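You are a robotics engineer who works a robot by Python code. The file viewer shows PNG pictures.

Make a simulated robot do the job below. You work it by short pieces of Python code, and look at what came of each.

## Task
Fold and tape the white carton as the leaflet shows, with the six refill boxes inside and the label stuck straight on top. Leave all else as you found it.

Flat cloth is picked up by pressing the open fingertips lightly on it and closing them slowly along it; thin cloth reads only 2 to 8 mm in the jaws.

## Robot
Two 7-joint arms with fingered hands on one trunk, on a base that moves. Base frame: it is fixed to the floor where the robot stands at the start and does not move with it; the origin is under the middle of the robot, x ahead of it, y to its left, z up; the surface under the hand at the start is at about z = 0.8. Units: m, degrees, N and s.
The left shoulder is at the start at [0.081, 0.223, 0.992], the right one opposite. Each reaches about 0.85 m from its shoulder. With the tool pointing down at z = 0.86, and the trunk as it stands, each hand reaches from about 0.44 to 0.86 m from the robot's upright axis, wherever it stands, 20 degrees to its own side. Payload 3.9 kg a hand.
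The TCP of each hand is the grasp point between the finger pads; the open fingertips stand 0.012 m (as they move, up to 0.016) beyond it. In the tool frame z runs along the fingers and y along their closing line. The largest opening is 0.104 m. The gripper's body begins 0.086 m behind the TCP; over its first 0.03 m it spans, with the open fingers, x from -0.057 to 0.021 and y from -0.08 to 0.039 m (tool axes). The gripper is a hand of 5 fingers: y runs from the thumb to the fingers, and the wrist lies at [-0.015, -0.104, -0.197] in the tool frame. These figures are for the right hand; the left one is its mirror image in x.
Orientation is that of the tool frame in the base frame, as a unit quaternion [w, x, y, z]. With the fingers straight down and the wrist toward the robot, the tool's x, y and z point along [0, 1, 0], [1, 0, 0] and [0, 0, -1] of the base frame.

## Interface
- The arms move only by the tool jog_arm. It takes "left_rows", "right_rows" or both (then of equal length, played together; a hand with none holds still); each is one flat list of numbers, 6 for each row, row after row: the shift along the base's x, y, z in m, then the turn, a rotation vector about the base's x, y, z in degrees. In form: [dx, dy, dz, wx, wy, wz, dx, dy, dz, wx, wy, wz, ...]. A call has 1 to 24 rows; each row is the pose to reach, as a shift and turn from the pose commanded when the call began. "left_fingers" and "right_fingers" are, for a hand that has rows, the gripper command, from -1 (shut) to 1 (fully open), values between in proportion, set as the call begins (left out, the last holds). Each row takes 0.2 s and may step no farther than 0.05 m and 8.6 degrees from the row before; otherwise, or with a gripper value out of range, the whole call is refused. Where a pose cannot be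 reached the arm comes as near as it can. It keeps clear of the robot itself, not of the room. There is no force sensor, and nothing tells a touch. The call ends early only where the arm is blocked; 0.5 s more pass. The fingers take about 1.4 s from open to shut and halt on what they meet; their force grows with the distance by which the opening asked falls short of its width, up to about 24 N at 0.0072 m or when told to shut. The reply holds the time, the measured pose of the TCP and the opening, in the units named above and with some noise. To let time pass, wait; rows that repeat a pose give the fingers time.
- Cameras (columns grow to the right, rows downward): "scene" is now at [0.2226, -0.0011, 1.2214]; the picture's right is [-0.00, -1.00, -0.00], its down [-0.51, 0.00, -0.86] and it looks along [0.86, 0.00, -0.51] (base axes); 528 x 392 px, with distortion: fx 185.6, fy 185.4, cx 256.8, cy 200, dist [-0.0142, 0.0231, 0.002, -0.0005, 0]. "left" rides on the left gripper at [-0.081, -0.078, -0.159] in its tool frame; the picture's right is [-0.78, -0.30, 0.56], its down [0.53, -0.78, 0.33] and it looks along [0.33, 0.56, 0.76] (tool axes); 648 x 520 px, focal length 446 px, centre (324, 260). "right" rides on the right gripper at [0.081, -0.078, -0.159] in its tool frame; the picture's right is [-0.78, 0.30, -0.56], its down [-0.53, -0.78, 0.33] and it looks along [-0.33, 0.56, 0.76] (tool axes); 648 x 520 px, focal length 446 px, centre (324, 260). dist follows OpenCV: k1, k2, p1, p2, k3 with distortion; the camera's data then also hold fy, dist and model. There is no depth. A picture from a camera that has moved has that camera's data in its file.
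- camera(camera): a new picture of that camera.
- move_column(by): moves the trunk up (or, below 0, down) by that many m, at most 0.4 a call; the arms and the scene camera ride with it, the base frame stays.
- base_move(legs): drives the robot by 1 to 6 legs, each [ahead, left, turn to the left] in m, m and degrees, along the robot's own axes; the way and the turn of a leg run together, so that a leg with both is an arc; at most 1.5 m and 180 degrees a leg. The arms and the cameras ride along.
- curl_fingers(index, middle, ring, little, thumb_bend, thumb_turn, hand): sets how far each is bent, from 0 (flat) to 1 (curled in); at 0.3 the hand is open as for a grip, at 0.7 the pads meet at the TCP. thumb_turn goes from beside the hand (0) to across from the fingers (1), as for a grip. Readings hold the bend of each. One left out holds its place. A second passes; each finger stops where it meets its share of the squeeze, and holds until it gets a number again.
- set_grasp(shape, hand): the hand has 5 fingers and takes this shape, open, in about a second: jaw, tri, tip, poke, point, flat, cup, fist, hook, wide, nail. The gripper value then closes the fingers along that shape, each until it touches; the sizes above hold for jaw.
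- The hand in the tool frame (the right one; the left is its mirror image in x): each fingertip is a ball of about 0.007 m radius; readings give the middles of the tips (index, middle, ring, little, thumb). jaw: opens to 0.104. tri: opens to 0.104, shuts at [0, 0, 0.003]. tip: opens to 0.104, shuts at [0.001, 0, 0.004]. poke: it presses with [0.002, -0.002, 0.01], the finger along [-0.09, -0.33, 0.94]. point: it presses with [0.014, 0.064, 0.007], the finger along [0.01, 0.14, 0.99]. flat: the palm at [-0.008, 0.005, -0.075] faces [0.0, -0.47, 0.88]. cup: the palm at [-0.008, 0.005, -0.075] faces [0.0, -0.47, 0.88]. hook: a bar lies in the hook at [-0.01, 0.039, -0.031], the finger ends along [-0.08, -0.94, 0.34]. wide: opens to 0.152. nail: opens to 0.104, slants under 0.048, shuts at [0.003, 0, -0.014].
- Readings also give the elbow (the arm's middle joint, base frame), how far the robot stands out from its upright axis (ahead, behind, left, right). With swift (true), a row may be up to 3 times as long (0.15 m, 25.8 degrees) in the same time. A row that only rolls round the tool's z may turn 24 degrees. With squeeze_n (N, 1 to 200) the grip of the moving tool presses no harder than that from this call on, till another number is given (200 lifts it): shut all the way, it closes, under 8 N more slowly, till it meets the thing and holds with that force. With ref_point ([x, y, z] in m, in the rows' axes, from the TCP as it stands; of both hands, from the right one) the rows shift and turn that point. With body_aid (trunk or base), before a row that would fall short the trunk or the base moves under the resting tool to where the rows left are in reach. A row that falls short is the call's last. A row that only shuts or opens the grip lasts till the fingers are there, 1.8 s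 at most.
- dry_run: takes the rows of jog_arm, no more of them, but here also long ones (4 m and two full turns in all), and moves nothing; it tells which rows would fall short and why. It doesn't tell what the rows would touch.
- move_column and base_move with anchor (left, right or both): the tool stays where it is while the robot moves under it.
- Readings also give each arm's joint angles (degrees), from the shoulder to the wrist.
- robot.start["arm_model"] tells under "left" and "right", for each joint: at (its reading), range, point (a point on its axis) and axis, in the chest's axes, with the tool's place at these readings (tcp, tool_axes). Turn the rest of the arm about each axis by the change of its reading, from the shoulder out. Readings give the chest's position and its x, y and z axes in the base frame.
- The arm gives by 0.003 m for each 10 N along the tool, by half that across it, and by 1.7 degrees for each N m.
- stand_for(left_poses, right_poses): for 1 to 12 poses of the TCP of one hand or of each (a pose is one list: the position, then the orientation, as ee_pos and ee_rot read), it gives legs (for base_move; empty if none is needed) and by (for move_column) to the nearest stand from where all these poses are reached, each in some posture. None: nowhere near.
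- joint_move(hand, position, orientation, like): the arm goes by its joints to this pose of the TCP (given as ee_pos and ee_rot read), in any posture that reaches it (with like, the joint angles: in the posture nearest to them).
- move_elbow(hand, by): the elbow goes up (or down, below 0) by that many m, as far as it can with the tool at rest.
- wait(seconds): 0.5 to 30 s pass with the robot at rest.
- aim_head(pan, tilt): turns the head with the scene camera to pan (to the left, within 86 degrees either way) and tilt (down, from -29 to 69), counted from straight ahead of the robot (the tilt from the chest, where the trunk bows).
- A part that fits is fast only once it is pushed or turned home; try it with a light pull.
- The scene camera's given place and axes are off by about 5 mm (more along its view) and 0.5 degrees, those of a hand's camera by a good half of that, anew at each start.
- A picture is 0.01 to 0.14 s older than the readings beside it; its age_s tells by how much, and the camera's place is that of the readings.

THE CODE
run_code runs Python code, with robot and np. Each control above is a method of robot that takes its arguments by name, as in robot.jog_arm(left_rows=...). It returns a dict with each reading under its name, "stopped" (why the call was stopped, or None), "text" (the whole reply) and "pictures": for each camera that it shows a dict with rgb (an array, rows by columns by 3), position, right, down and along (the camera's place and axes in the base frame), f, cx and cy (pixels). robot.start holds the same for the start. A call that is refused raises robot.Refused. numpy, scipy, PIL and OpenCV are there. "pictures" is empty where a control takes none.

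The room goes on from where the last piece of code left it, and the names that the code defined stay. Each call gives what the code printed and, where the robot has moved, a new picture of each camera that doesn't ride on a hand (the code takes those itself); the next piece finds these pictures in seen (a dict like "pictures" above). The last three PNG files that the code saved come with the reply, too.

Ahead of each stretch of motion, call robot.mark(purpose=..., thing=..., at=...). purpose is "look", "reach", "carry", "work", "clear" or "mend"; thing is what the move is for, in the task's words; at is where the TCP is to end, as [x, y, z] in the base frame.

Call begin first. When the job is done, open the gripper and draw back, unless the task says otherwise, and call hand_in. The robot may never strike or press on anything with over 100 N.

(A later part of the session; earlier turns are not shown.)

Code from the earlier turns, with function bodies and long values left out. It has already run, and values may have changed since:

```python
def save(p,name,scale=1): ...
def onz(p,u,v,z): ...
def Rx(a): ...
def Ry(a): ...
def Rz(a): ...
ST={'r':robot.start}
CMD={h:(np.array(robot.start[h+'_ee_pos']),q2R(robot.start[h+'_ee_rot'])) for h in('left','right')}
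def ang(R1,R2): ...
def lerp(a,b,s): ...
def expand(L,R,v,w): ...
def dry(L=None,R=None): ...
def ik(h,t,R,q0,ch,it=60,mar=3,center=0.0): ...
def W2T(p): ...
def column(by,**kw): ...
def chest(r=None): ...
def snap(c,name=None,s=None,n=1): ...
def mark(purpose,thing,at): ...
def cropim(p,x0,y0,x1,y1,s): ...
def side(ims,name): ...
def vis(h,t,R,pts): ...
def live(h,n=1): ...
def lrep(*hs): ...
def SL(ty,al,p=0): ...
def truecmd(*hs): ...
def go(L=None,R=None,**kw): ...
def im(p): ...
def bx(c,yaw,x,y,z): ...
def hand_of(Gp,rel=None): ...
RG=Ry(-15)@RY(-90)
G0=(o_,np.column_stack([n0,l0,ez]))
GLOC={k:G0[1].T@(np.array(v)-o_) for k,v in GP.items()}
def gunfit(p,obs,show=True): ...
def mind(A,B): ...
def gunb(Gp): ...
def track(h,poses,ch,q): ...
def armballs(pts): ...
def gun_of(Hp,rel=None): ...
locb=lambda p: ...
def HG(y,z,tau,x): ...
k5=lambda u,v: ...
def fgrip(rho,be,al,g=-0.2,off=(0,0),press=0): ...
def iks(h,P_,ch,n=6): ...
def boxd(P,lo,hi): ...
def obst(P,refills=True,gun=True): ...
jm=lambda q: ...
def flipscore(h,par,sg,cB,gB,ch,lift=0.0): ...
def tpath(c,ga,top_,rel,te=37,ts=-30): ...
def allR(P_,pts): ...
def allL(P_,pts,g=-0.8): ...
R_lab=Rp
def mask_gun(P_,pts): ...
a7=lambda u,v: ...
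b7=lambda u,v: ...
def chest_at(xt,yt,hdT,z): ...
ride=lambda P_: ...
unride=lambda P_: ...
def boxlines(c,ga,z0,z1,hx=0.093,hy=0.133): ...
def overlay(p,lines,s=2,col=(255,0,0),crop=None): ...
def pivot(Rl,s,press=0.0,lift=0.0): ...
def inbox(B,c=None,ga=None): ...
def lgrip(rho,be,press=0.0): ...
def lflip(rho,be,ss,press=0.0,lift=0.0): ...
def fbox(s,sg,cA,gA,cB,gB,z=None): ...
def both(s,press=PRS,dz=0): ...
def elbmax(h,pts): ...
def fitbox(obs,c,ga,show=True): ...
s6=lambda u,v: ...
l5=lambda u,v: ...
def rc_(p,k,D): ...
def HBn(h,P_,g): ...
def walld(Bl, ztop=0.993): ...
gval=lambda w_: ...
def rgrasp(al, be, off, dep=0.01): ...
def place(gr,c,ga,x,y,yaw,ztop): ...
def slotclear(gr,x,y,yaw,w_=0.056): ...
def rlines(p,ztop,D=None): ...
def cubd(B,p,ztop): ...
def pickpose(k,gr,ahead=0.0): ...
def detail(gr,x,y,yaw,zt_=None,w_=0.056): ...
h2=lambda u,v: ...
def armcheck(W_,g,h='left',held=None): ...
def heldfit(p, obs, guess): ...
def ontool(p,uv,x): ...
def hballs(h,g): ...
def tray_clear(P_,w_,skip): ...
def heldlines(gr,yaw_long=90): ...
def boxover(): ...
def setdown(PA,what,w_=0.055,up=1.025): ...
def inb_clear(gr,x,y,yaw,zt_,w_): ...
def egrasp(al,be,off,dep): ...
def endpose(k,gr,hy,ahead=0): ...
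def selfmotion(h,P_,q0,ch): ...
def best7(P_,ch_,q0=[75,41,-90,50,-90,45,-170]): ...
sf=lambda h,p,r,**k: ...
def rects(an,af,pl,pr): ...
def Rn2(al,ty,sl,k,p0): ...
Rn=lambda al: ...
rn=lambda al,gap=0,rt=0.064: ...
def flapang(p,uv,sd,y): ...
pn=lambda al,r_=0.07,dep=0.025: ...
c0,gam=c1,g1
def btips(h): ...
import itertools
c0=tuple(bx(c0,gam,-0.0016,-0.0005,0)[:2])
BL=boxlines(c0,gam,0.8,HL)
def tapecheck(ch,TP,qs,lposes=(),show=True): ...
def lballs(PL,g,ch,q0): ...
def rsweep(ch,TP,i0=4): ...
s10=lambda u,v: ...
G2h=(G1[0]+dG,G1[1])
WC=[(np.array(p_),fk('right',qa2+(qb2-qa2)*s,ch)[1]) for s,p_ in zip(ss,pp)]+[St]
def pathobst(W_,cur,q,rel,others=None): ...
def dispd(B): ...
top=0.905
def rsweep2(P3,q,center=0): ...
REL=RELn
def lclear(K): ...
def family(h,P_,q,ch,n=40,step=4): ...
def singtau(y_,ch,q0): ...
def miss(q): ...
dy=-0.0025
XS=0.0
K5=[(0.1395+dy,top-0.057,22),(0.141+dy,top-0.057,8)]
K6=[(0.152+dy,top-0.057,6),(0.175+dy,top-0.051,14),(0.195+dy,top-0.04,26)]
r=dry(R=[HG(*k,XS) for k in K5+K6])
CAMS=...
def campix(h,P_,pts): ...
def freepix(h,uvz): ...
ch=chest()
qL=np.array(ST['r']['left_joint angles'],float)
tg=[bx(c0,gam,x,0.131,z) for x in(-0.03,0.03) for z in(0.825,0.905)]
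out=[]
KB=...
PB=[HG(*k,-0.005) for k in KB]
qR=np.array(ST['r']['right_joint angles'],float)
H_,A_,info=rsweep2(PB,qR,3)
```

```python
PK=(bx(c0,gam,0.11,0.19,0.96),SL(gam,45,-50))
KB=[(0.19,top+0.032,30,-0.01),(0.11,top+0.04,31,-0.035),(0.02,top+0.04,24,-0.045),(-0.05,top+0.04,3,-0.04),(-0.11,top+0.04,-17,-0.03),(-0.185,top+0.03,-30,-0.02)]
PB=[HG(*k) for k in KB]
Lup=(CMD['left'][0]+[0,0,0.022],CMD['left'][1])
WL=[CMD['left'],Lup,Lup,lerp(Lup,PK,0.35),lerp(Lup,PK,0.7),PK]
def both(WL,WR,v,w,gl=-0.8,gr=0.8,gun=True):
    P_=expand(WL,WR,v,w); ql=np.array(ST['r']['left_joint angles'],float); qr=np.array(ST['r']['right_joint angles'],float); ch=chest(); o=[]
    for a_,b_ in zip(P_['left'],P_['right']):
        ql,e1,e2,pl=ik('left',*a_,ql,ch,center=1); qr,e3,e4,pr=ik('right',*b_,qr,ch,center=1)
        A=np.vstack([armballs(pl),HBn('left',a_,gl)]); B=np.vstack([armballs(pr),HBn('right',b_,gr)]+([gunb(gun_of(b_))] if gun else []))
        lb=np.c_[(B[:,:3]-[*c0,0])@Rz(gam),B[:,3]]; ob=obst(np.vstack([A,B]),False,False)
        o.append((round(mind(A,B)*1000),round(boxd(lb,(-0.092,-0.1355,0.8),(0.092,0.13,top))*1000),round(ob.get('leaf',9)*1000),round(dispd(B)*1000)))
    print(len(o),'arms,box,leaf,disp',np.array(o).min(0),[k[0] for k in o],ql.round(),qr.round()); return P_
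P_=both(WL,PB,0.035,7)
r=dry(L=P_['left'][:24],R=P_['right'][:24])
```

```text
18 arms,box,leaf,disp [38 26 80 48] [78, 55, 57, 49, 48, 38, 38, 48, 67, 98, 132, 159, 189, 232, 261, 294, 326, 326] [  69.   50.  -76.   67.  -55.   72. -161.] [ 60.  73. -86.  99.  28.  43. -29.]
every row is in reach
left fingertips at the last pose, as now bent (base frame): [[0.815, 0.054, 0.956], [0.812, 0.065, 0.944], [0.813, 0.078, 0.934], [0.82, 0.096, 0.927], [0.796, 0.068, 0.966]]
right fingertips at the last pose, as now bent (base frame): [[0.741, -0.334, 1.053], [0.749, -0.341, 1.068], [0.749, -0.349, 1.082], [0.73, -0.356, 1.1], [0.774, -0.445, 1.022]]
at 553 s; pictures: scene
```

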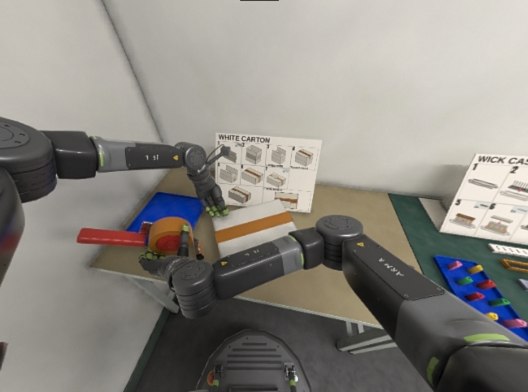

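```python
tr_=[bx(c0,gam,x,-0.1355,z) for x in(-0.024,0.024) for z in(0.845,0.90)]
for k in ((-0.185,top+0.03,-30,-0.02),(-0.19,top+0.01,-30,-0.01),(-0.2,top+0.01,-38,0),(-0.21,top+0.0,-30,0.0),(-0.19,top+0.02,-42,0.0)):
    P_=HG(*k); print(k,campix('right',P_,tr_)[:,:2].round().tolist(),round(dispd(HBn('right',P_,0.8))*1000))
for k,dz in (((-0.2,top+0.03,-30,-0.0),(15,0)),((-0.2,top+0.03,-30,-0.0),(0,20)),((-0.2,top+0.03,-30,-0.0),(15,20))):
    P_=HG(*k); P_=(P_[0],Rz(dz[0])@Rz(gam)@Ry(dz[1])@Rz(-gam)@P_[1]); print(k,dz,campix('right',P_,tr_)[:,:2].round().tolist(),round(dispd(HBn('right',P_,0.8))*1000))
for P_ in WC[3:]: print(np.round(P_[0],2),campix('right',P_,tr_).round(1).tolist())
```

```text
(-0.185, 0.935, -30, -0.02) [[-138.0, -6.0], [27.0, 55.0], [-108.0, 84.0], [28.0, 126.0]] 48
(-0.19, 0.915, -30, -0.01) [[-72.0, -11.0], [82.0, 49.0], [-54.0, 78.0], [75.0, 121.0]] 29
(-0.2, 0.915, -38, 0) [[-106.0, -45.0], [66.0, 12.0], [-80.0, 55.0], [61.0, 91.0]] 11
(-0.21, 0.905, -30, 0.0) [[-24.0, -49.0], [119.0, 14.0], [-15.0, 44.0], [107.0, 89.0]] 19
(-0.19, 0.925, -42, 0.0) [[-173.0, -35.0], [23.0, 18.0], [-133.0, 71.0], [25.0, 101.0]] 13
(-0.2, 0.935, -30, -0.0) (15, 0) [[-113.0, 3.0], [36.0, 58.0], [-102.0, 100.0], [29.0, 139.0]] 57
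(-0.2, 0.935, -30, -0.0) (0, 20) [[-71.0, 69.0], [50.0, 84.0], [-22.0, 139.0], [79.0, 149.0]] 113
(-0.2, 0.935, -30, -0.0) (15, 20) [[-37.0, 122.0], [70.0, 133.0], [-6.0, 191.0], [88.0, 199.0]] 117
[ 0.89 -0.28  1.02] [[333.3, 262.3, 0.5], [353.9, 302.5, 0.5], [297.8, 285.2, 0.5], [315.8, 326.1, 0.5]]
[ 0.88 -0.24  1.03] [[286.9, 132.2, 0.4], [320.9, 176.3, 0.4], [254.6, 167.4, 0.4], [286.2, 210.4, 0.4]]
[ 0.86 -0.19  1.03] [[174.3, 32.1, 0.3], [238.8, 84.3, 0.3], [152.9, 89.4, 0.3], [212.2, 136.2, 0.3]]
[ 0.85 -0.15  1.02] [[22.0, 16.1, 0.2], [134.7, 67.6, 0.2], [29.3, 93.6, 0.3], [126.6, 134.4, 0.3]]
[ 0.85 -0.12  1.01] [[-89.0, 76.3, 0.2], [71.6, 112.0, 0.2], [-46.8, 157.2, 0.2], [82.9, 180.8, 0.2]]
at 553 s; pictures: none, as the robot has not moved
```

```python
PB2=PB[:5]+[(WC[5][0]+[-0.005,0.005,0.012],WC[5][1])]
P_=both(WL,PB2,0.035,7.5)
r=dry(L=P_['left'][:24],R=P_['right'][:24])
if 'every row' in r['text'] and len(P_['left'])<=24:
    mark('carry','tape gun',G2h[0]+G2h[1]@REL[0])
    go(L=WL,R=PB2,v=0.035,w=7.5)
    print(W2T(ST['r']['left_elbow']))
    S=snap('scene',n=3); Lp=snap('left',n=2); Rp=snap('right',n=2)
    save(Lp,'l.png',2); save(Rp,'r.png',2)
    side([overlay(S,BL,6,crop=(170,150,370,300))],'S.png')
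```

```text
19 arms,box,leaf,disp [38 26 81 93] [78, 55, 57, 49, 48, 38, 38, 48, 67, 98, 132, 159, 189, 232, 261, 307, 326, 326, 326] [  68.   49.  -75.   67.  -56.   72. -160.] [ 81.  73. -98.  89.  -7.  52. -15.]
every row is in reach
left fingertips at the last pose, as now bent (base frame): [[0.815, 0.054, 0.956], [0.812, 0.065, 0.944], [0.813, 0.078, 0.934], [0.82, 0.096, 0.927], [0.796, 0.068, 0.966]]
right fingertips at the last pose, as now bent (base frame): [[0.736, -0.378, 1.024], [0.742, -0.376, 1.04], [0.742, -0.376, 1.057], [0.721, -0.378, 1.075], [0.792, -0.48, 1.053]]
t 558.0
 left: pos [0.7524 0.3    0.9609] err [-0.  -0.9  0.9]mm 0.3deg w=0.0109 q=[82.6, 50.5, -101.3, 67.7, -38.1, 64.2, -168.6]
 right: pos [ 0.8583 -0.1844  1.0386] err [ 1.3  0.6 -3.4]mm 0.6deg w=0.0993 q=[83.4, 72.6, -101.7, 89.7, -6.2, 51.3, -16.3]
[0.4579 0.4964 1.1888]
at 558 s; pictures: scene, l.png, r.png, S.png
```

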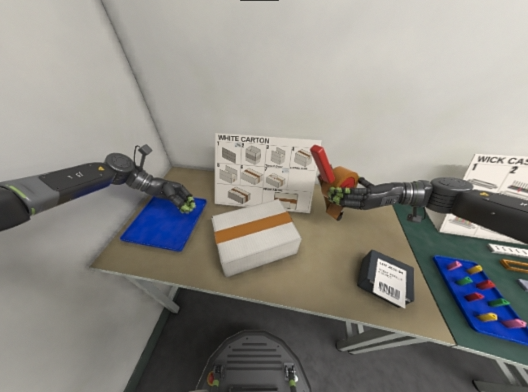

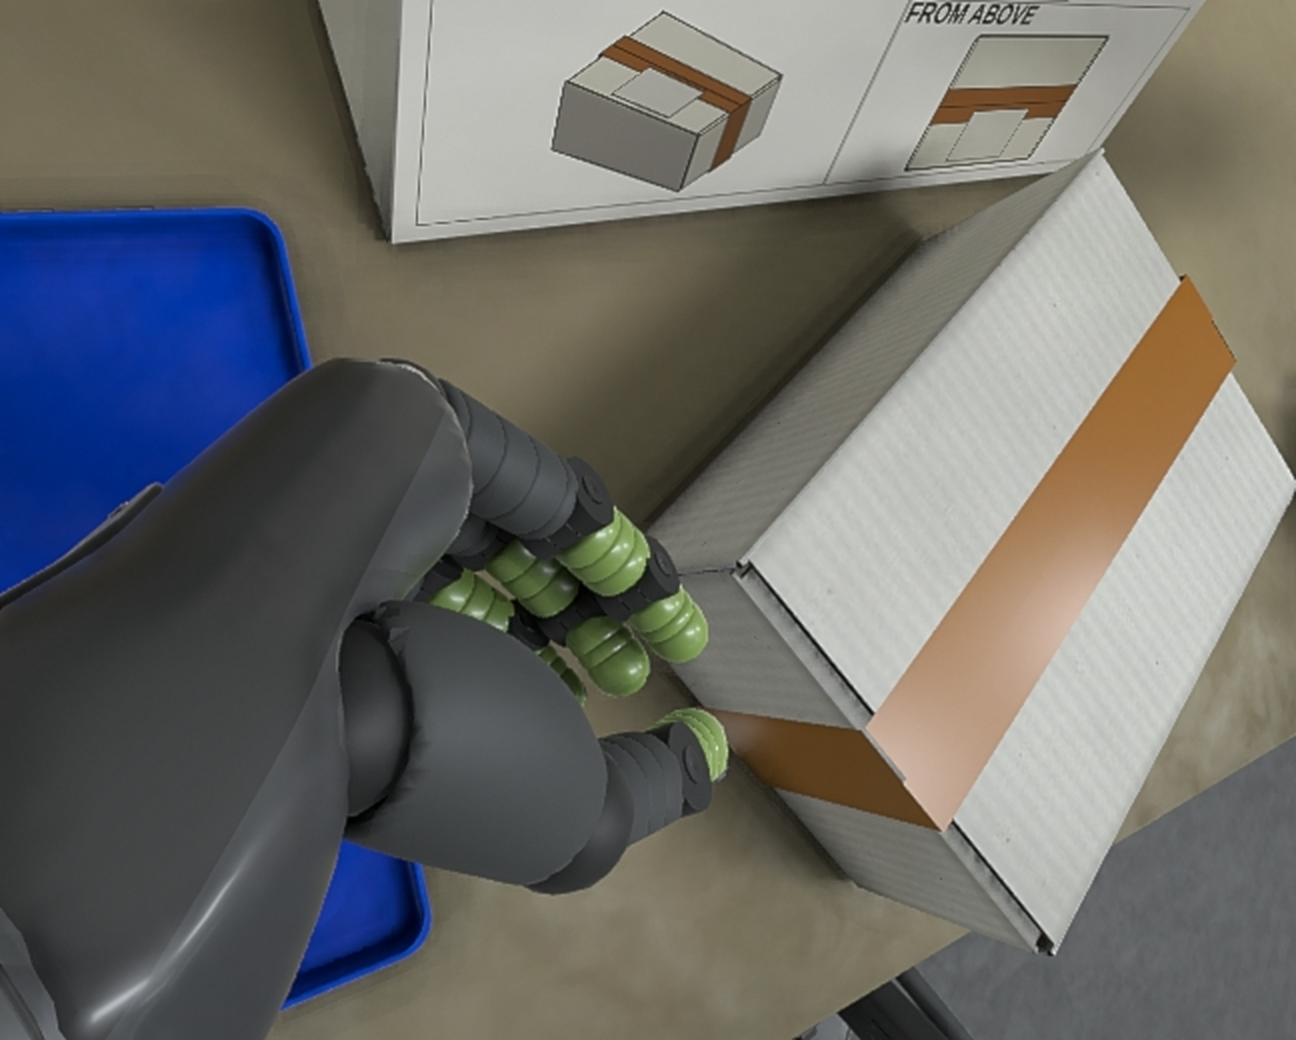

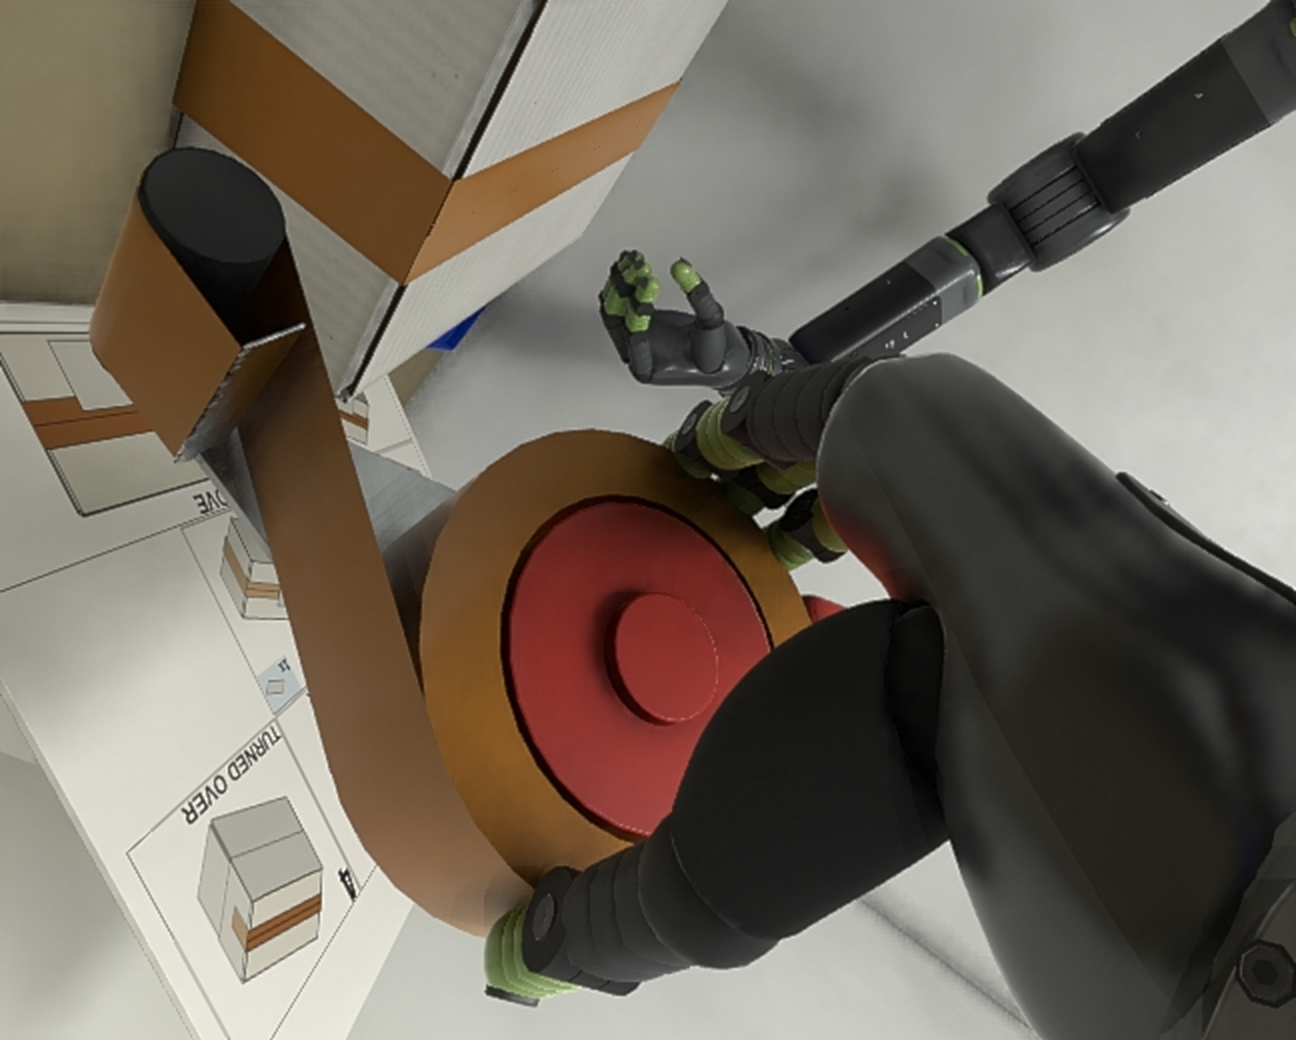

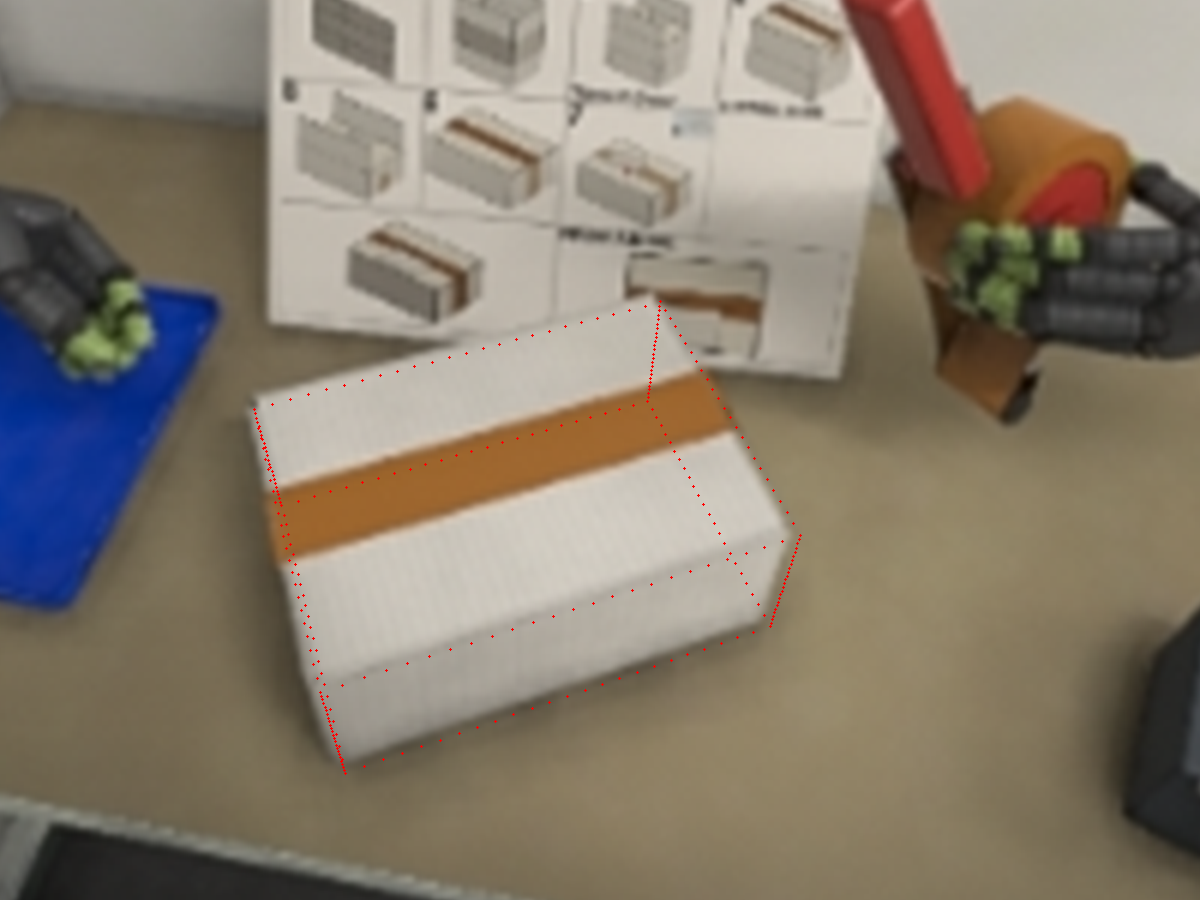

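```python
BOXL=Lp; BOXR=Rp; BOXS=S
Gn,REL=gunfit(Rp,dict(roller=h2(212,205),btip=h2(240,348),bbot=h2(178,460),broot=h2(305,325),knob=h2(665,656)))
GT=(G0[0]+[-0.006,0,0.0],G0[1]); HP=hand_of(GT); print(HP[0],ang(HP[1],RG))
dR=HP[1]@RG.T
WH=[WC[4],WC[3],WC[2],(WC[1][0],lerp((np.zeros(3),np.eye(3)),(np.zeros(3),dR),0.4)[1]@WC[1][1]),(WC[0][0]+[0,0,0.003],lerp((np.zeros(3),np.eye(3)),(np.zeros(3),dR),0.8)[1]@WC[0][1]),(HP[0]+[-0.012,0,0.04],Rz(4)@HP[1]),(HP[0]+[-0.002,0,0.012],HP[1])]
ch=chest(); qR=np.array(ST['r']['right_joint angles'],float)
_=pathobst(WH,CMD['right'],qR,REL)
print([round(dispd(gunb(gun_of(p)))*1000) for p in WH], ang(CMD['right'][1],HP[1]))
r=dry(R=WH)
```

```text
gun shift mm [ 6.6  1.8 -6.1] turn deg (n,l,a) [ -5.9 -17.    1.7] res [ 0.9  0.2  0.1 -0.5 -0.3 -0.6 -1.4  0.9  0.7 -0.1]
[ 0.9823 -0.3356  0.8453] 18.31313947007358
0 4 [ 75  69 -83  75 -32  70 -20] e0 {'table': 98, 'label': 83, 'wall': -549, 'leaf': 85, 'back': 195, 'box': 142}
1 4 [ 80  64 -81  66 -53  83 -33] e0 {'table': 102, 'label': 121, 'wall': -536, 'leaf': 161, 'back': 160, 'box': 130}
2 5 [ 88  59 -88  63 -72  86 -46] e0 {'table': 119, 'label': 78, 'wall': -519, 'back': 113, 'box': 122}
3 5 [ 93  46 -98  51 -89  91 -61] e0 {'table': 103, 'label': 41, 'wall': -493, 'back': 68, 'box': 164}
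4 4 [  89   35 -104   42 -103   89  -71] e0 {'table': 84, 'label': 22, 'wall': -432, 'back': 43, 'box': 264}
5 3 [  82   26 -108   35 -115   85  -71] e0 {'table': 33, 'label': 9, 'wall': -463, 'back': 32, 'box': 244}
6 1 [  75   11 -104    5 -114   79  -83] e21 {'table': 5, 'label': 10, 'wall': -451, 'back': 23, 'box': 192}
[130, 144, 83, 32, 49, 72, 71] 141.4743524722807
every row is in reach
right fingertips at the last pose, as now bent (base frame): [[0.829, -0.671, 0.859], [0.813, -0.664, 0.856], [0.797, -0.656, 0.859], [0.782, -0.655, 0.882], [0.853, -0.557, 0.853]]
at 558 s; pictures: scene
```

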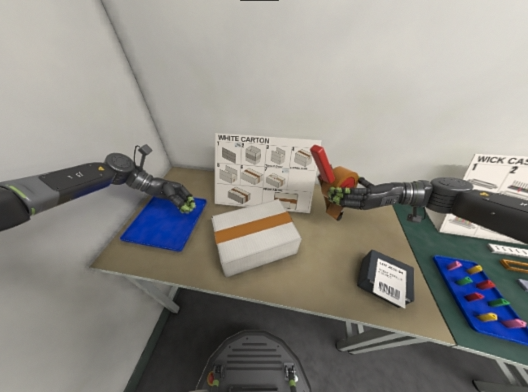

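```python
side([cropim(R_lab,490,120,570,180,10),cropim(R_lab,575,50,640,115,10)],'H.png')
S=snap('scene',n=6); side([cropim(S,350,240,425,315,12)],'S.png')
print(R_lab['position'])
```

```text
[ 0.9452 -0.4752  1.2373]
at 558 s; pictures: H.png, S.png
```

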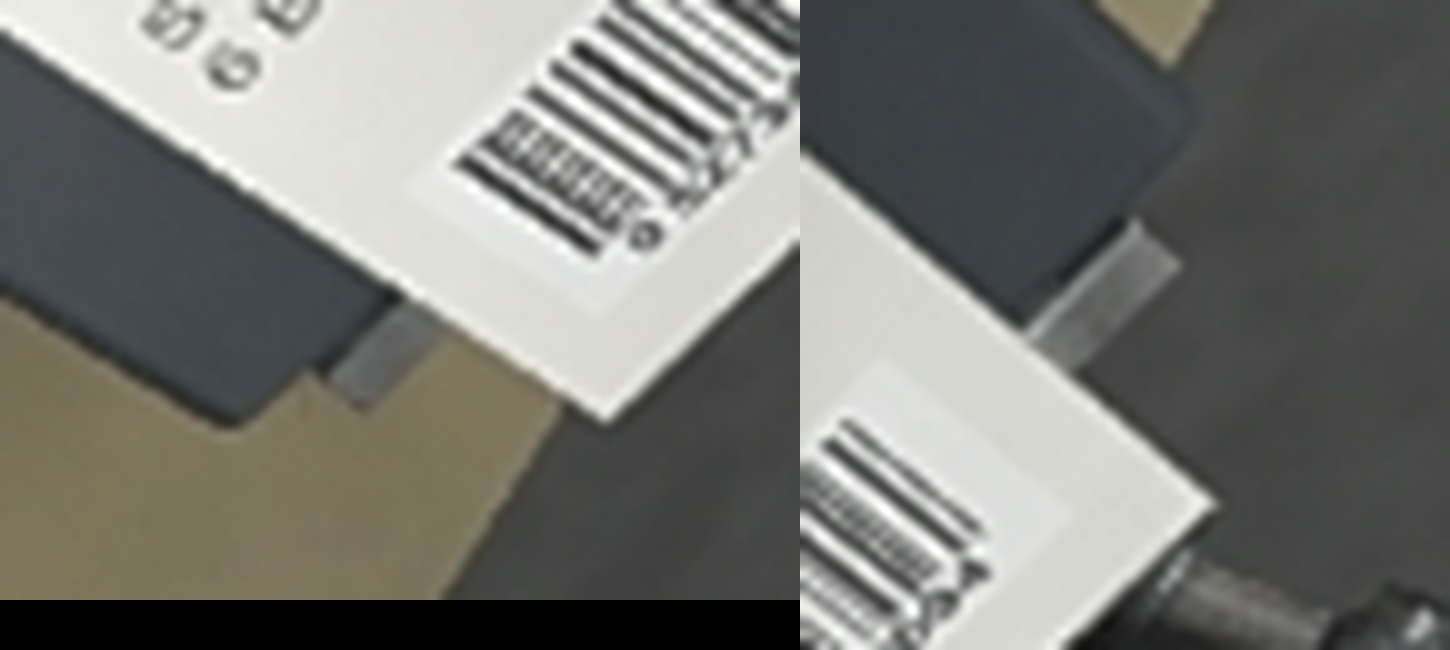

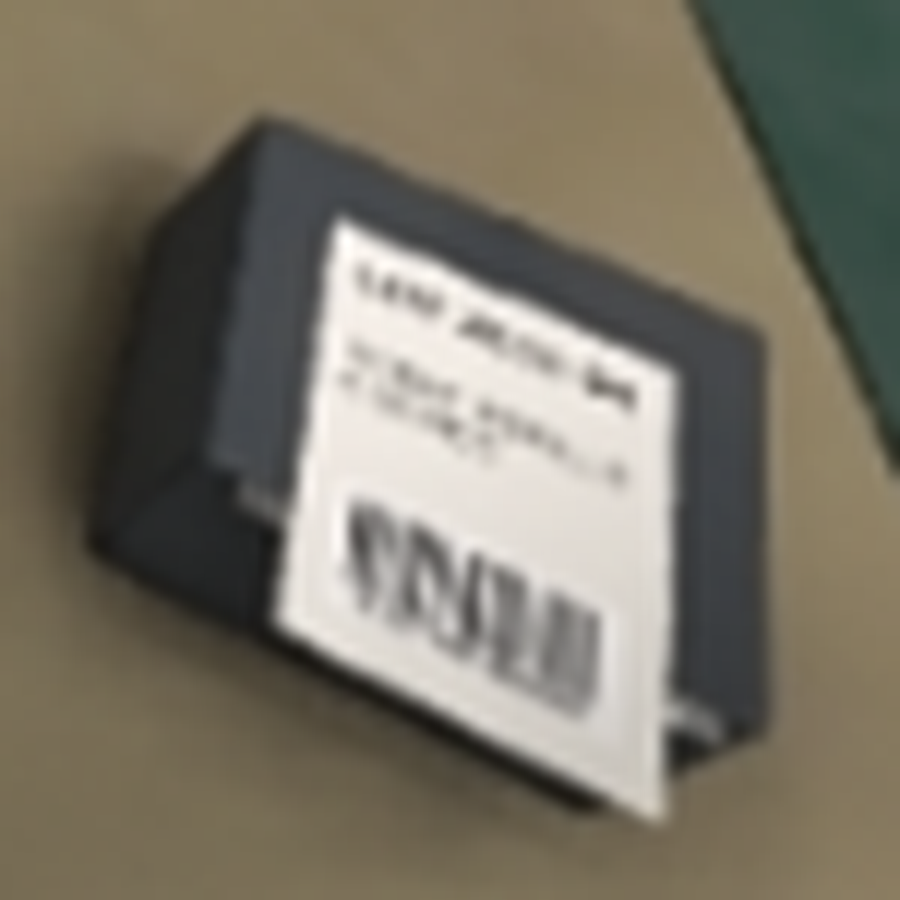

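```python
a10=lambda u,v:(490+u/10-0.45,120+v/10-0.45); b10=lambda u,v:(575+(u-800)/10-0.45,50+v/10-0.45)
ZL=0.87
LQ=[onz(R_lab,*h2(*b),ZL) for b in ((950,223),(1083,74))]+[onz(R_lab,*b10(1218,507),ZL),onz(R_lab,*a10(607,422),ZL)]
LC=np.mean(LQ,0); d_=(LQ[0]+LQ[1]-LQ[2]-LQ[3]); YD=np.degrees(np.arctan2(d_[1],d_[0])); print(LC,YD)
locd=lambda p:(Rz(-YD)@(np.array(p)-LC)).round(4)
print([locd(p) for p in LQ])
print('strip',[locd(onz(R_lab,*uv,0.869)) for uv in (a10(367,408),a10(330,380),b10(1182,264),b10(1135,220))],'body',[locd(onz(R_lab,*uv,0.869)) for uv in (a10(232,428),b10(1197,110),h2(880,232))])
def RP(yaw,pitch=0,roll=0):
    # hand pointing along yaw, pitched down, thumb on top
    return Rz(yaw)@Ry(pitch)@Rx(roll)@np.column_stack([[0,-1,0],[0,0,-1],[1,0,0]])
print(np.linalg.det(RP(0)))
for zc in (1.223,1.16):
  ch_=chest_at(0.306,-0.003,10,zc)
  for phi in (90,75,60,45):
    Pk=(LC+Rz(YD)@[-0.047,-0.028,0],RP(YD+phi)); Pp=(bx(c0,gam,-0.075,0.047,0.925),Rz(gam)@Ry(17)@RP(phi-90))
    print(zc,phi,'pick',[(q.round().astype(int).tolist(),round(jm(q))) for q in iks('right',Pk,ch_)][:4]); print('       place',[(q.round().astype(int).tolist(),round(jm(q))) for q in iks('right',Pp,ch_)][:4])
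```

```text
[ 0.6607 -0.3342  0.87  ] -20.618940403353967
[array([0.0573, 0.0377, 0.    ]), array([ 0.0564, -0.0377,  0.    ]), array([-0.0568, -0.0381, -0.    ]), array([-0.0568,  0.0381,  0.    ])]
strip [array([-0.0328,  0.0498, -0.001 ]), array([-0.0264,  0.0494, -0.001 ]), array([-0.0322, -0.0501, -0.001 ]), array([-0.0244, -0.0502, -0.001 ])] body [array([-0.0217,  0.0584, -0.001 ]), array([-0.0203, -0.0589, -0.001 ]), array([ 0.0829,  0.0576, -0.001 ])]
1.0
1.223 90 pick [([1, 100, -70, 103, 19, 42, -157], 15), ([70, 102, -127, 103, -6, 40, -137], 20), ([92, 108, -142, 103, 159, -42, 55], 5), ([-38, 33, 41, 103, 100, -83, 91], 28)]
       place [([103, 0, -130, 126, 38, -69, -52], 17), ([65, 17, -98, 126, -156, 92, 89], 8), ([-7, -16, -39, 126, 155, 92, 4], 7)]
1.223 75 pick [([32, 101, -102, 111, 37, 33, -169], 3), ([29, 101, -100, 111, -142, -33, 10], 22), ([-51, 111, -39, 111, 68, 52, 169], 3), ([82, 110, -139, 111, -1, 27, -137], 8)]
       place [([96, -4, -123, 119, 48, -84, -51], 19), ([71, 6, -104, 119, -148, 103, 107], 12), ([-5, -18, -46, 119, 140, 95, 21], 5)]
1.223 60 pick [([82, 113, -144, 119, 36, 16, -169], 3), ([81, 112, -144, 119, -139, -17, 7], 3), ([-62, 33, 35, 119, 103, -38, 107], 4), ([22, 101, -99, 119, -106, -35, -18], 25)]
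       place [([91, -10, -119, 109, 57, -95, -47], 13), ([80, -5, -111, 109, -133, 105, 125], 10), ([1, -20, -51, 109, 129, 102, 36], 3)]
1.223 45 pick [([26, 98, -107, 127, -78, -43, -39], 17), ([-62, 25, 32, 127, -100, 28, -50], 4), ([-41, 0, 47, 127, 73, -62, 119], 17), ([63, 103, -139, 127, -80, -35, -41], 8)]
       place [([87, -15, -117, 97, 64, -103, -43], 8), ([83, -14, -114, 97, -120, 107, 135], 8)]
1.16 90 pick [([21, 110, -82, 111, 12, 43, -148], 24), ([75, 114, -118, 111, -24, 45, -118], 29), ([80, 115, -121, 111, 152, -46, 66], 12), ([-39, 33, 50, 111, 103, -88, 100], 27)]
       place [([118, 0, -125, 132, 49, -65, -52], 12), ([76, 16, -94, 132, -144, 98, 93], 12), ([2, -20, -42, 132, 152, 106, 2], 3)]
1.16 75 pick [([43, 114, -104, 120, 19, 31, -151], 21), ([4, 113, -78, 120, -132, -40, 5], 24), ([-40, 123, -54, 120, 70, 60, 169], 3), ([76, 120, -123, 120, -19, 30, -117], 24)]
       place [([109, -4, -117, 125, 59, -82, -51], 19), ([88, 3, -104, 125, -132, 101, 115], 14), ([5, -20, -50, 125, 139, 109, 19], 3)]
1.16 60 pick [([76, 124, -128, 128, -2, 14, -128], 16), ([63, 119, -122, 128, -146, -17, 18], 16), ([-61, 27, 48, 128, 99, -50, 117], 5), ([34, 114, -103, 128, -116, -29, -7], 16)]
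       place [([104, -10, -114, 114, 67, -94, -46], 13), ([96, -7, -108, 114, -119, 103, 129], 12)]
1.16 45 pick [([64, 119, -129, 136, -81, -20, -42], 8), ([89, 133, -139, 136, -153, 2, 23], 8), ([-39, 0, 55, 136, 75, -71, 128], 8), ([85, 130, -138, 136, -54, -4, -74], 8)]
       place [([100, -16, -113, 102, 75, -103, -42], 7), ([98, -15, -111, 102, -107, 105, 137], 8)]
at 558 s; pictures: none, as the robot has not moved
```

```python
r=dry(R=WH+[(HP[0]-[0,0,0.002],HP[1])])
if 'every row' in r['text']:
    WH[3]=(WH[3][0]+[0,0,0.005],WH[3][1])
    mark('carry','tape gun',HP[0])
    go(R=WH[:6],v=[0.03,0.03,0.03,0.028,0.025,0.018],w=7.5)
    print(chest()[0])
    Rp=snap('right',n=2); S=snap('scene')
    side([cropim(Rp,40,70,170,265,5),cropim(Rp,280,270,400,390,5)],'O.png'); side([im(Rp)],'H.png')
```

```text
right hand would fall short: row 8 (row 8: the arm is stretched; short by 0.015 m and 0.0 degrees; the last pose is in reach with the trunk moved by -0.15 m; with body_aid the robot looks for a place from which the rows are in reach)
right fingertips at the last pose, as now bent (base frame): [[0.83, -0.672, 0.845], [0.814, -0.665, 0.842], [0.799, -0.657, 0.845], [0.784, -0.656, 0.868], [0.855, -0.558, 0.839]]
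at 558 s; pictures: scene
```

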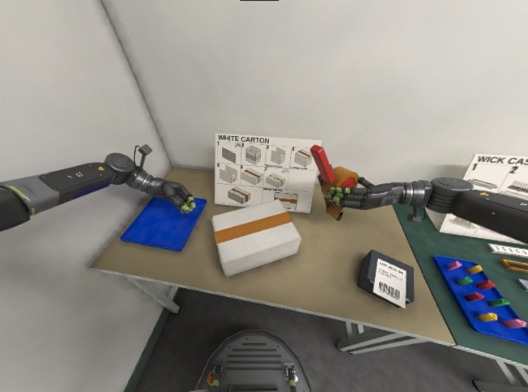

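```python
for zc in (1.2,1.18,1.16,1.14,1.12):
    print(zc,[(q.round().astype(int).tolist()) for q in iks('right',(HP[0]-[0,0,0.002],HP[1]),chest_at(0.306,-0.003,10,zc))][:3])
Pk=(LC+Rz(YD)@[-0.047,0,0],RP(YD)); Pk0=(LC+Rz(YD)@[-0.10,0,0],RP(YD))
Pp=(bx(c0,gam,-0.047,-0.045,0.945),RP(gam+90,21))
PLq=(bx(c0,gam,-0.047,0.05,0.915),SL(gam,25,-10))
res=[]
for x,y,hd,z in itertools.product((0.06,0.11,0.16,0.21),(-0.15,-0.05,0.05),(-20,-5,10,25),(1.14,1.2,1.26)):
    ch_=chest_at(x,y,hd,z); a=iks('right',Pk,ch_,4); a0=iks('right',Pk0,ch_,2) if a else []; b=iks('right',Pp,ch_,4) if a0 else []
    if a and b:
        l=iks('left',PLq,ch_,3)
        if l:
            ba=max(a,key=jm); bb=max(b,key=jm); res.append((round(min(jm(ba),jm(bb),max(map(jm,l)))),x,y,hd,z,ba.round().astype(int).tolist(),bb.round().astype(int).tolist()))
for r_ in sorted(res,reverse=True)[:15]: print(r_)
```

```text
1.2 []
1.18 [[71, 3, 41, 21, -76, -83, 84], [81, 20, -103, 21, -117, 85, -76], [69, 9, 8, 21, 136, 88, -93]]
1.16 [[71, 1, 41, 28, -76, -85, 79], [84, 23, -104, 28, -116, 88, -73], [67, 8, 9, 28, 136, 93, -97]]
1.14 [[71, 0, 40, 33, -76, -88, 76], [87, 25, -105, 33, -115, 91, -72], [67, 8, 8, 33, 136, 96, -100]]
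1.12 [[72, -1, 40, 36, -76, -89, 73], [90, 27, -106, 36, -114, 93, -72], [68, 8, 8, 36, 136, 99, -102]]
(28, 0.16, 0.05, 10, 1.26, [53, 70, -109, 115, -11, -71, -55], [73, 25, -83, 43, -68, 81, -97])
(28, 0.16, -0.05, 10, 1.26, [55, 54, -110, 116, -4, -86, -56], [75, 10, -86, 31, -66, 79, -95])
(27, 0.21, -0.15, 10, 1.26, [-17, 5, -24, 117, 134, 70, 59], [75, 4, -87, 40, -69, 72, -81])
(27, 0.11, -0.05, 25, 1.26, [48, 68, -104, 117, -4, -84, -49], [73, 30, -83, 38, -65, 78, -93])
(25, 0.16, -0.15, 25, 1.26, [-19, 9, -12, 119, 138, 73, 65], [74, 24, -85, 47, -68, 70, -79])
(22, 0.21, 0.05, 10, 1.26, [44, 73, -106, 122, -17, -75, -53], [68, 35, -78, 65, -74, 78, -86])
(22, 0.16, 0.05, 25, 1.26, [34, 83, -102, 121, -16, -76, -41], [62, 52, -71, 67, -72, 77, -87])
(21, 0.21, -0.05, 10, 1.26, [47, 56, -107, 123, -11, -92, -55], [72, 22, -83, 58, -73, 74, -80])
(21, 0.16, -0.05, 25, 1.26, [40, 68, -102, 123, -9, -91, -47], [68, 40, -78, 62, -72, 73, -80])
(20, 0.21, -0.15, 25, 1.26, [-26, 11, -18, 124, 133, 76, 71], [70, 31, -82, 66, -75, 66, -67])
(20, 0.11, -0.15, 25, 1.2, [-9, 5, -5, 124, 144, 78, 48], [83, 17, -86, 29, -63, 80, -87])
(19, 0.21, 0.05, -5, 1.2, [69, 64, -115, 125, -5, -73, -67], [76, 11, -72, 48, -79, 90, -90])
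(18, 0.21, 0.05, 25, 1.26, [25, 83, -101, 126, -23, -83, -37], [56, 58, -67, 83, -75, 74, -79])
(18, 0.21, -0.05, -5, 1.2, [68, 45, -114, 126, 0, -91, -63], [78, -3, -74, 38, -80, 87, -87])
(18, 0.16, 0.05, 10, 1.2, [61, 77, -109, 126, -5, -73, -62], [80, 30, -83, 52, -67, 84, -90])
at 558 s; pictures: none, as the robot has not moved
```

```python
mark('carry','tape gun',HP[0])
keep=dict(CMD)
column(-0.06,anchor='both'); truecmd('left'); truecmd('right')
for h in keep: print(h,(CMD[h][0]-keep[h][0]).round(4),round(ang(CMD[h][1],keep[h][1]),2))
print(W2T(ST['r']['left_elbow']),W2T(ST['r']['right_elbow']))
WH[3]=(WH[3][0]+[0,0,0.005],WH[3][1])
r=dry(R=WH+[(HP[0]-[0,0,0.002],HP[1])])
if 'every row' in r['text']:
    go(R=WH[:6],v=[0.03,0.03,0.03,0.028,0.025,0.018],w=7.5)
    Rp=snap('right',n=2); S=snap('scene')
    side([cropim(Rp,40,60,170,265,5),cropim(Rp,280,270,400,390,5)],'O.png'); side([im(Rp)],'H.png')
```

```text
chest [ 0.2939 -0.0033  1.1624] [0.9907, -0.1267, -0.0497] [-0.277, 0.115] None
left cmd shift [-0.9 -0.1 -1.5] 5
right cmd shift [-0.2  0.2  0.3] 5
left [-0.0009 -0.001  -0.0002] 0.31
right [ 0.0009  0.0003 -0.0026] 0.57
[0.4518 0.5098 1.1592] [ 0.5162 -0.5115  1.1616]
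every row is in reach
right fingertips at the last pose, as now bent (base frame): [[0.83, -0.673, 0.844], [0.814, -0.664, 0.841], [0.8, -0.656, 0.845], [0.784, -0.655, 0.868], [0.855, -0.556, 0.839]]
t 565.6
 right: pos [ 0.9684 -0.3346  0.8852] err [-2.   1.  -0.1]mm 0.4deg w=0.0992 q=[98.4, 31.4, -124.1, 50.6, -101.7, 86.8, -66.1]
at 566 s; pictures: scene, O.png, H.png
```

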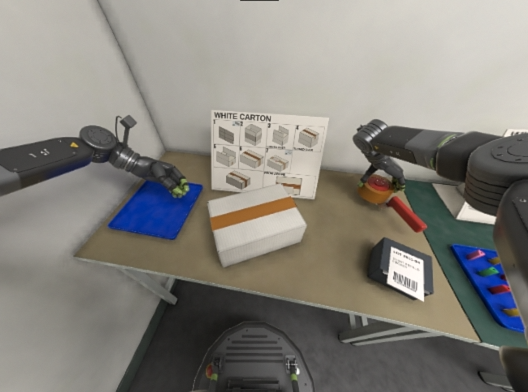

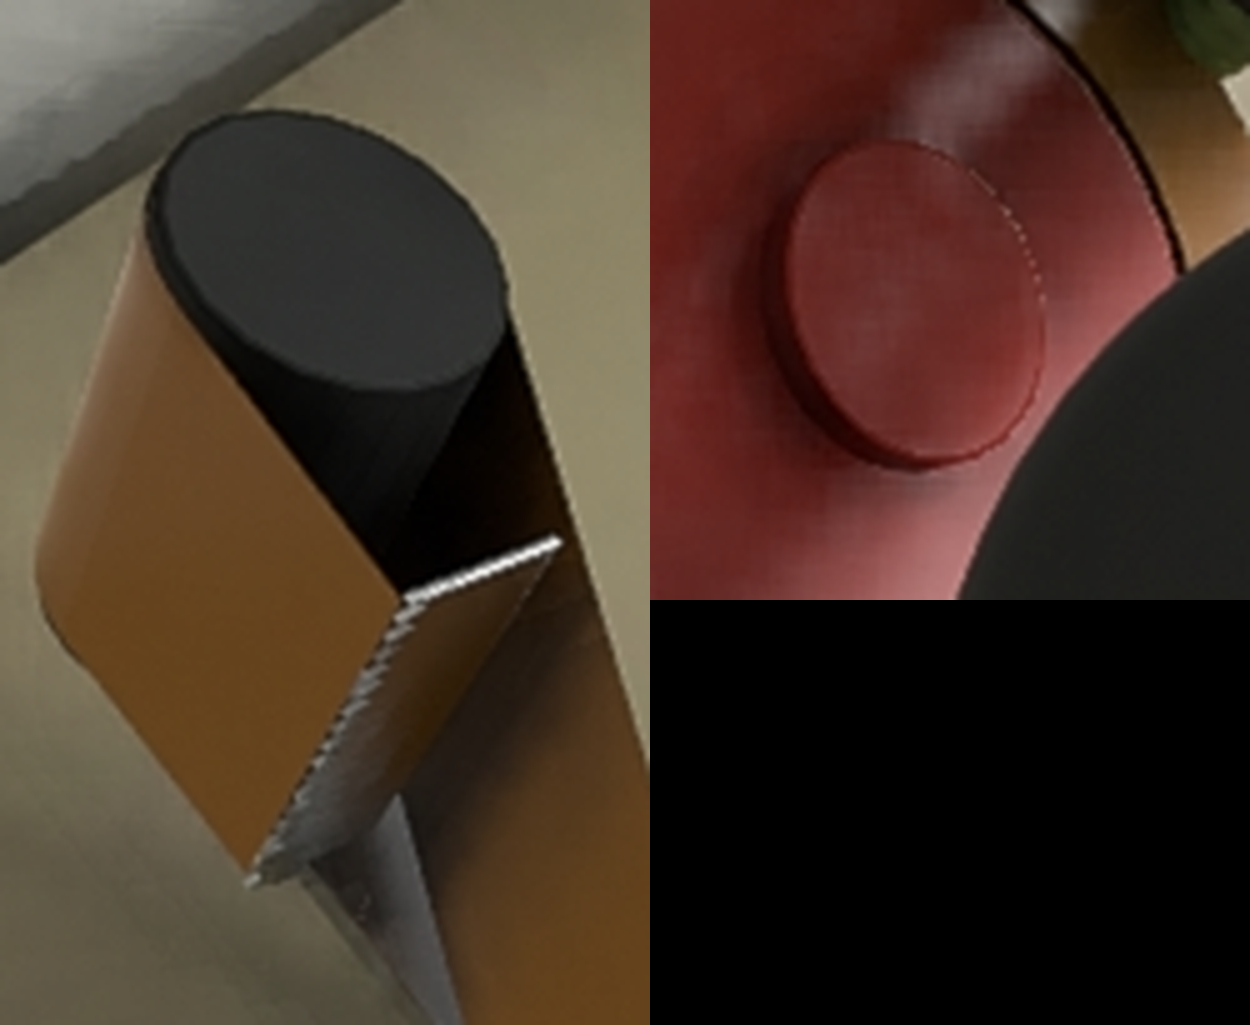

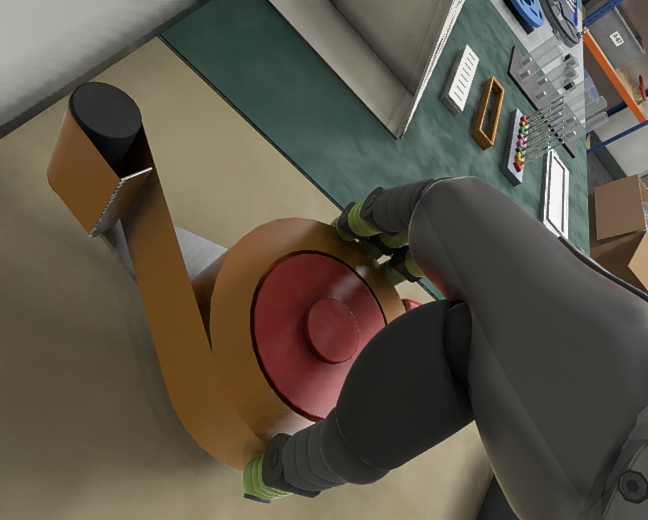

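```python
g6=lambda u,v:(40+u/5-0.4,60+v/5-0.4)
Gn,REL=gunfit(Rp,dict(roller=g6(329,250),btip=g6(401,600),bbot=g6(249,884),broot=g6(560,541),knob=k5(917,300)))
print(Gn[0].round(4),Gn[1].round(3)); G=gunb(Gn); print((G[:,2]-G[:,3]).round(3))
HP=hand_of(GT); print(HP[0],ang(HP[1],RG),ang(HP[1],CMD['right'][1]))
off=live('right',3)[0]-CMD['right'][0]; print(off.round(4))
for f_ in (1,0.6):
    R_=lerp((np.zeros(3),RG),(np.zeros(3),HP[1]),f_)[1]; B=HBn('right',(HP[0],R_),0.75); print(f_,'hand low',(B[:,2]-B[:,3]).min().round(3),'back',(1.135-(B[:,0]+B[:,3]).max()).round(3))
r=dry(R=[(HP[0]+[-0.002,0,0.014],HP[1]),(HP[0]-[0,0,0.002],HP[1])])
```

```text
gun shift mm [ 5.5  1.5 -7. ] turn deg (n,l,a) [ -6.7 -16.    1.3] res [ 0.7  0.1  0.1 -0.6 -0.2 -0.5 -1.1  1.   0.7 -0.1]
[ 1.0908 -0.3515  0.8652] [[ 0.994 -0.111  0.015]
 [-0.111 -0.994 -0.023]
 [-0.018 -0.021  1.   ]]
[0.846 0.846 0.846 0.846 0.846 0.846 0.833 0.832 0.833 0.833 0.834 0.834 0.834 0.833 0.833 0.853 0.873 0.831]
[ 0.9834 -0.3359  0.8458] 17.61416567849719 4.370602207103284
[ 0.001   0.0006 -0.    ]
1 hand low 0.833 back 0.036
0.6 hand low 0.834 back 0.056
every row is in reach
right fingertips at the last pose, as now bent (base frame): [[0.83, -0.672, 0.846], [0.814, -0.665, 0.843], [0.8, -0.657, 0.846], [0.785, -0.655, 0.869], [0.856, -0.558, 0.838]]
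at 566 s; pictures: scene
```

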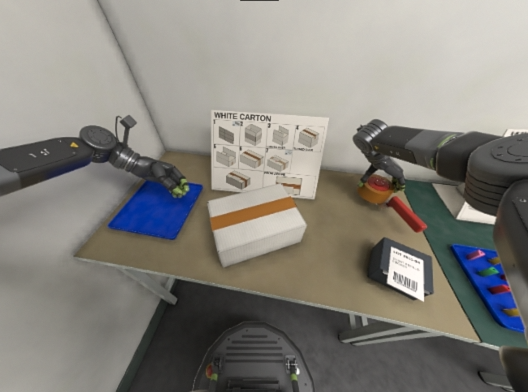

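```python
Pd=(HP[0]-[0.001,0.0005,0.0015],HP[1])
mark('carry','tape gun',Pd[0])
go(R=[(HP[0]+[-0.002,0,0.012],HP[1]),Pd],v=[0.014,0.007],quiet=True); lrep('right')
up=(Pd[0]+[-0.015,0,0.075],HP[1])
mark('clear','tape gun',up[0])
go(R=[None,None],rf=0.75,quiet=True)
go(R=[up],v=0.022)
Rp=snap('right',n=2); S=snap('scene')
GL_=[(G0[0]+G0[1]@GLOC[a],G0[0]+G0[1]@GLOC[b]) for a,b in (('roller','btip'),('btip','bbot'),('btip','broot'),('roller','knob'))]
side([overlay(Rp,GL_,2,col=(0,255,255))],'r.png')
```

```text
live right [ 0.9854 -0.3351  0.8464] err [3.  1.3 2. ] 0.28 bend [0.3, 0.31, 0.34, 0.3, 0.39, 0.97] 
   tips [[0.994, -0.3958, 0.8484], [0.9765, -0.394, 0.8454], [0.9826, -0.2798, 0.8407]]
t 569.9
 right: pos [ 0.9671 -0.337   0.9205] err [-0.3 -0.6  1.2]mm 0.5deg w=0.1341 q=[102.3, 30.9, -125.9, 51.1, -99.7, 91.2, -64.0]
at 570 s; pictures: scene, r.png
```

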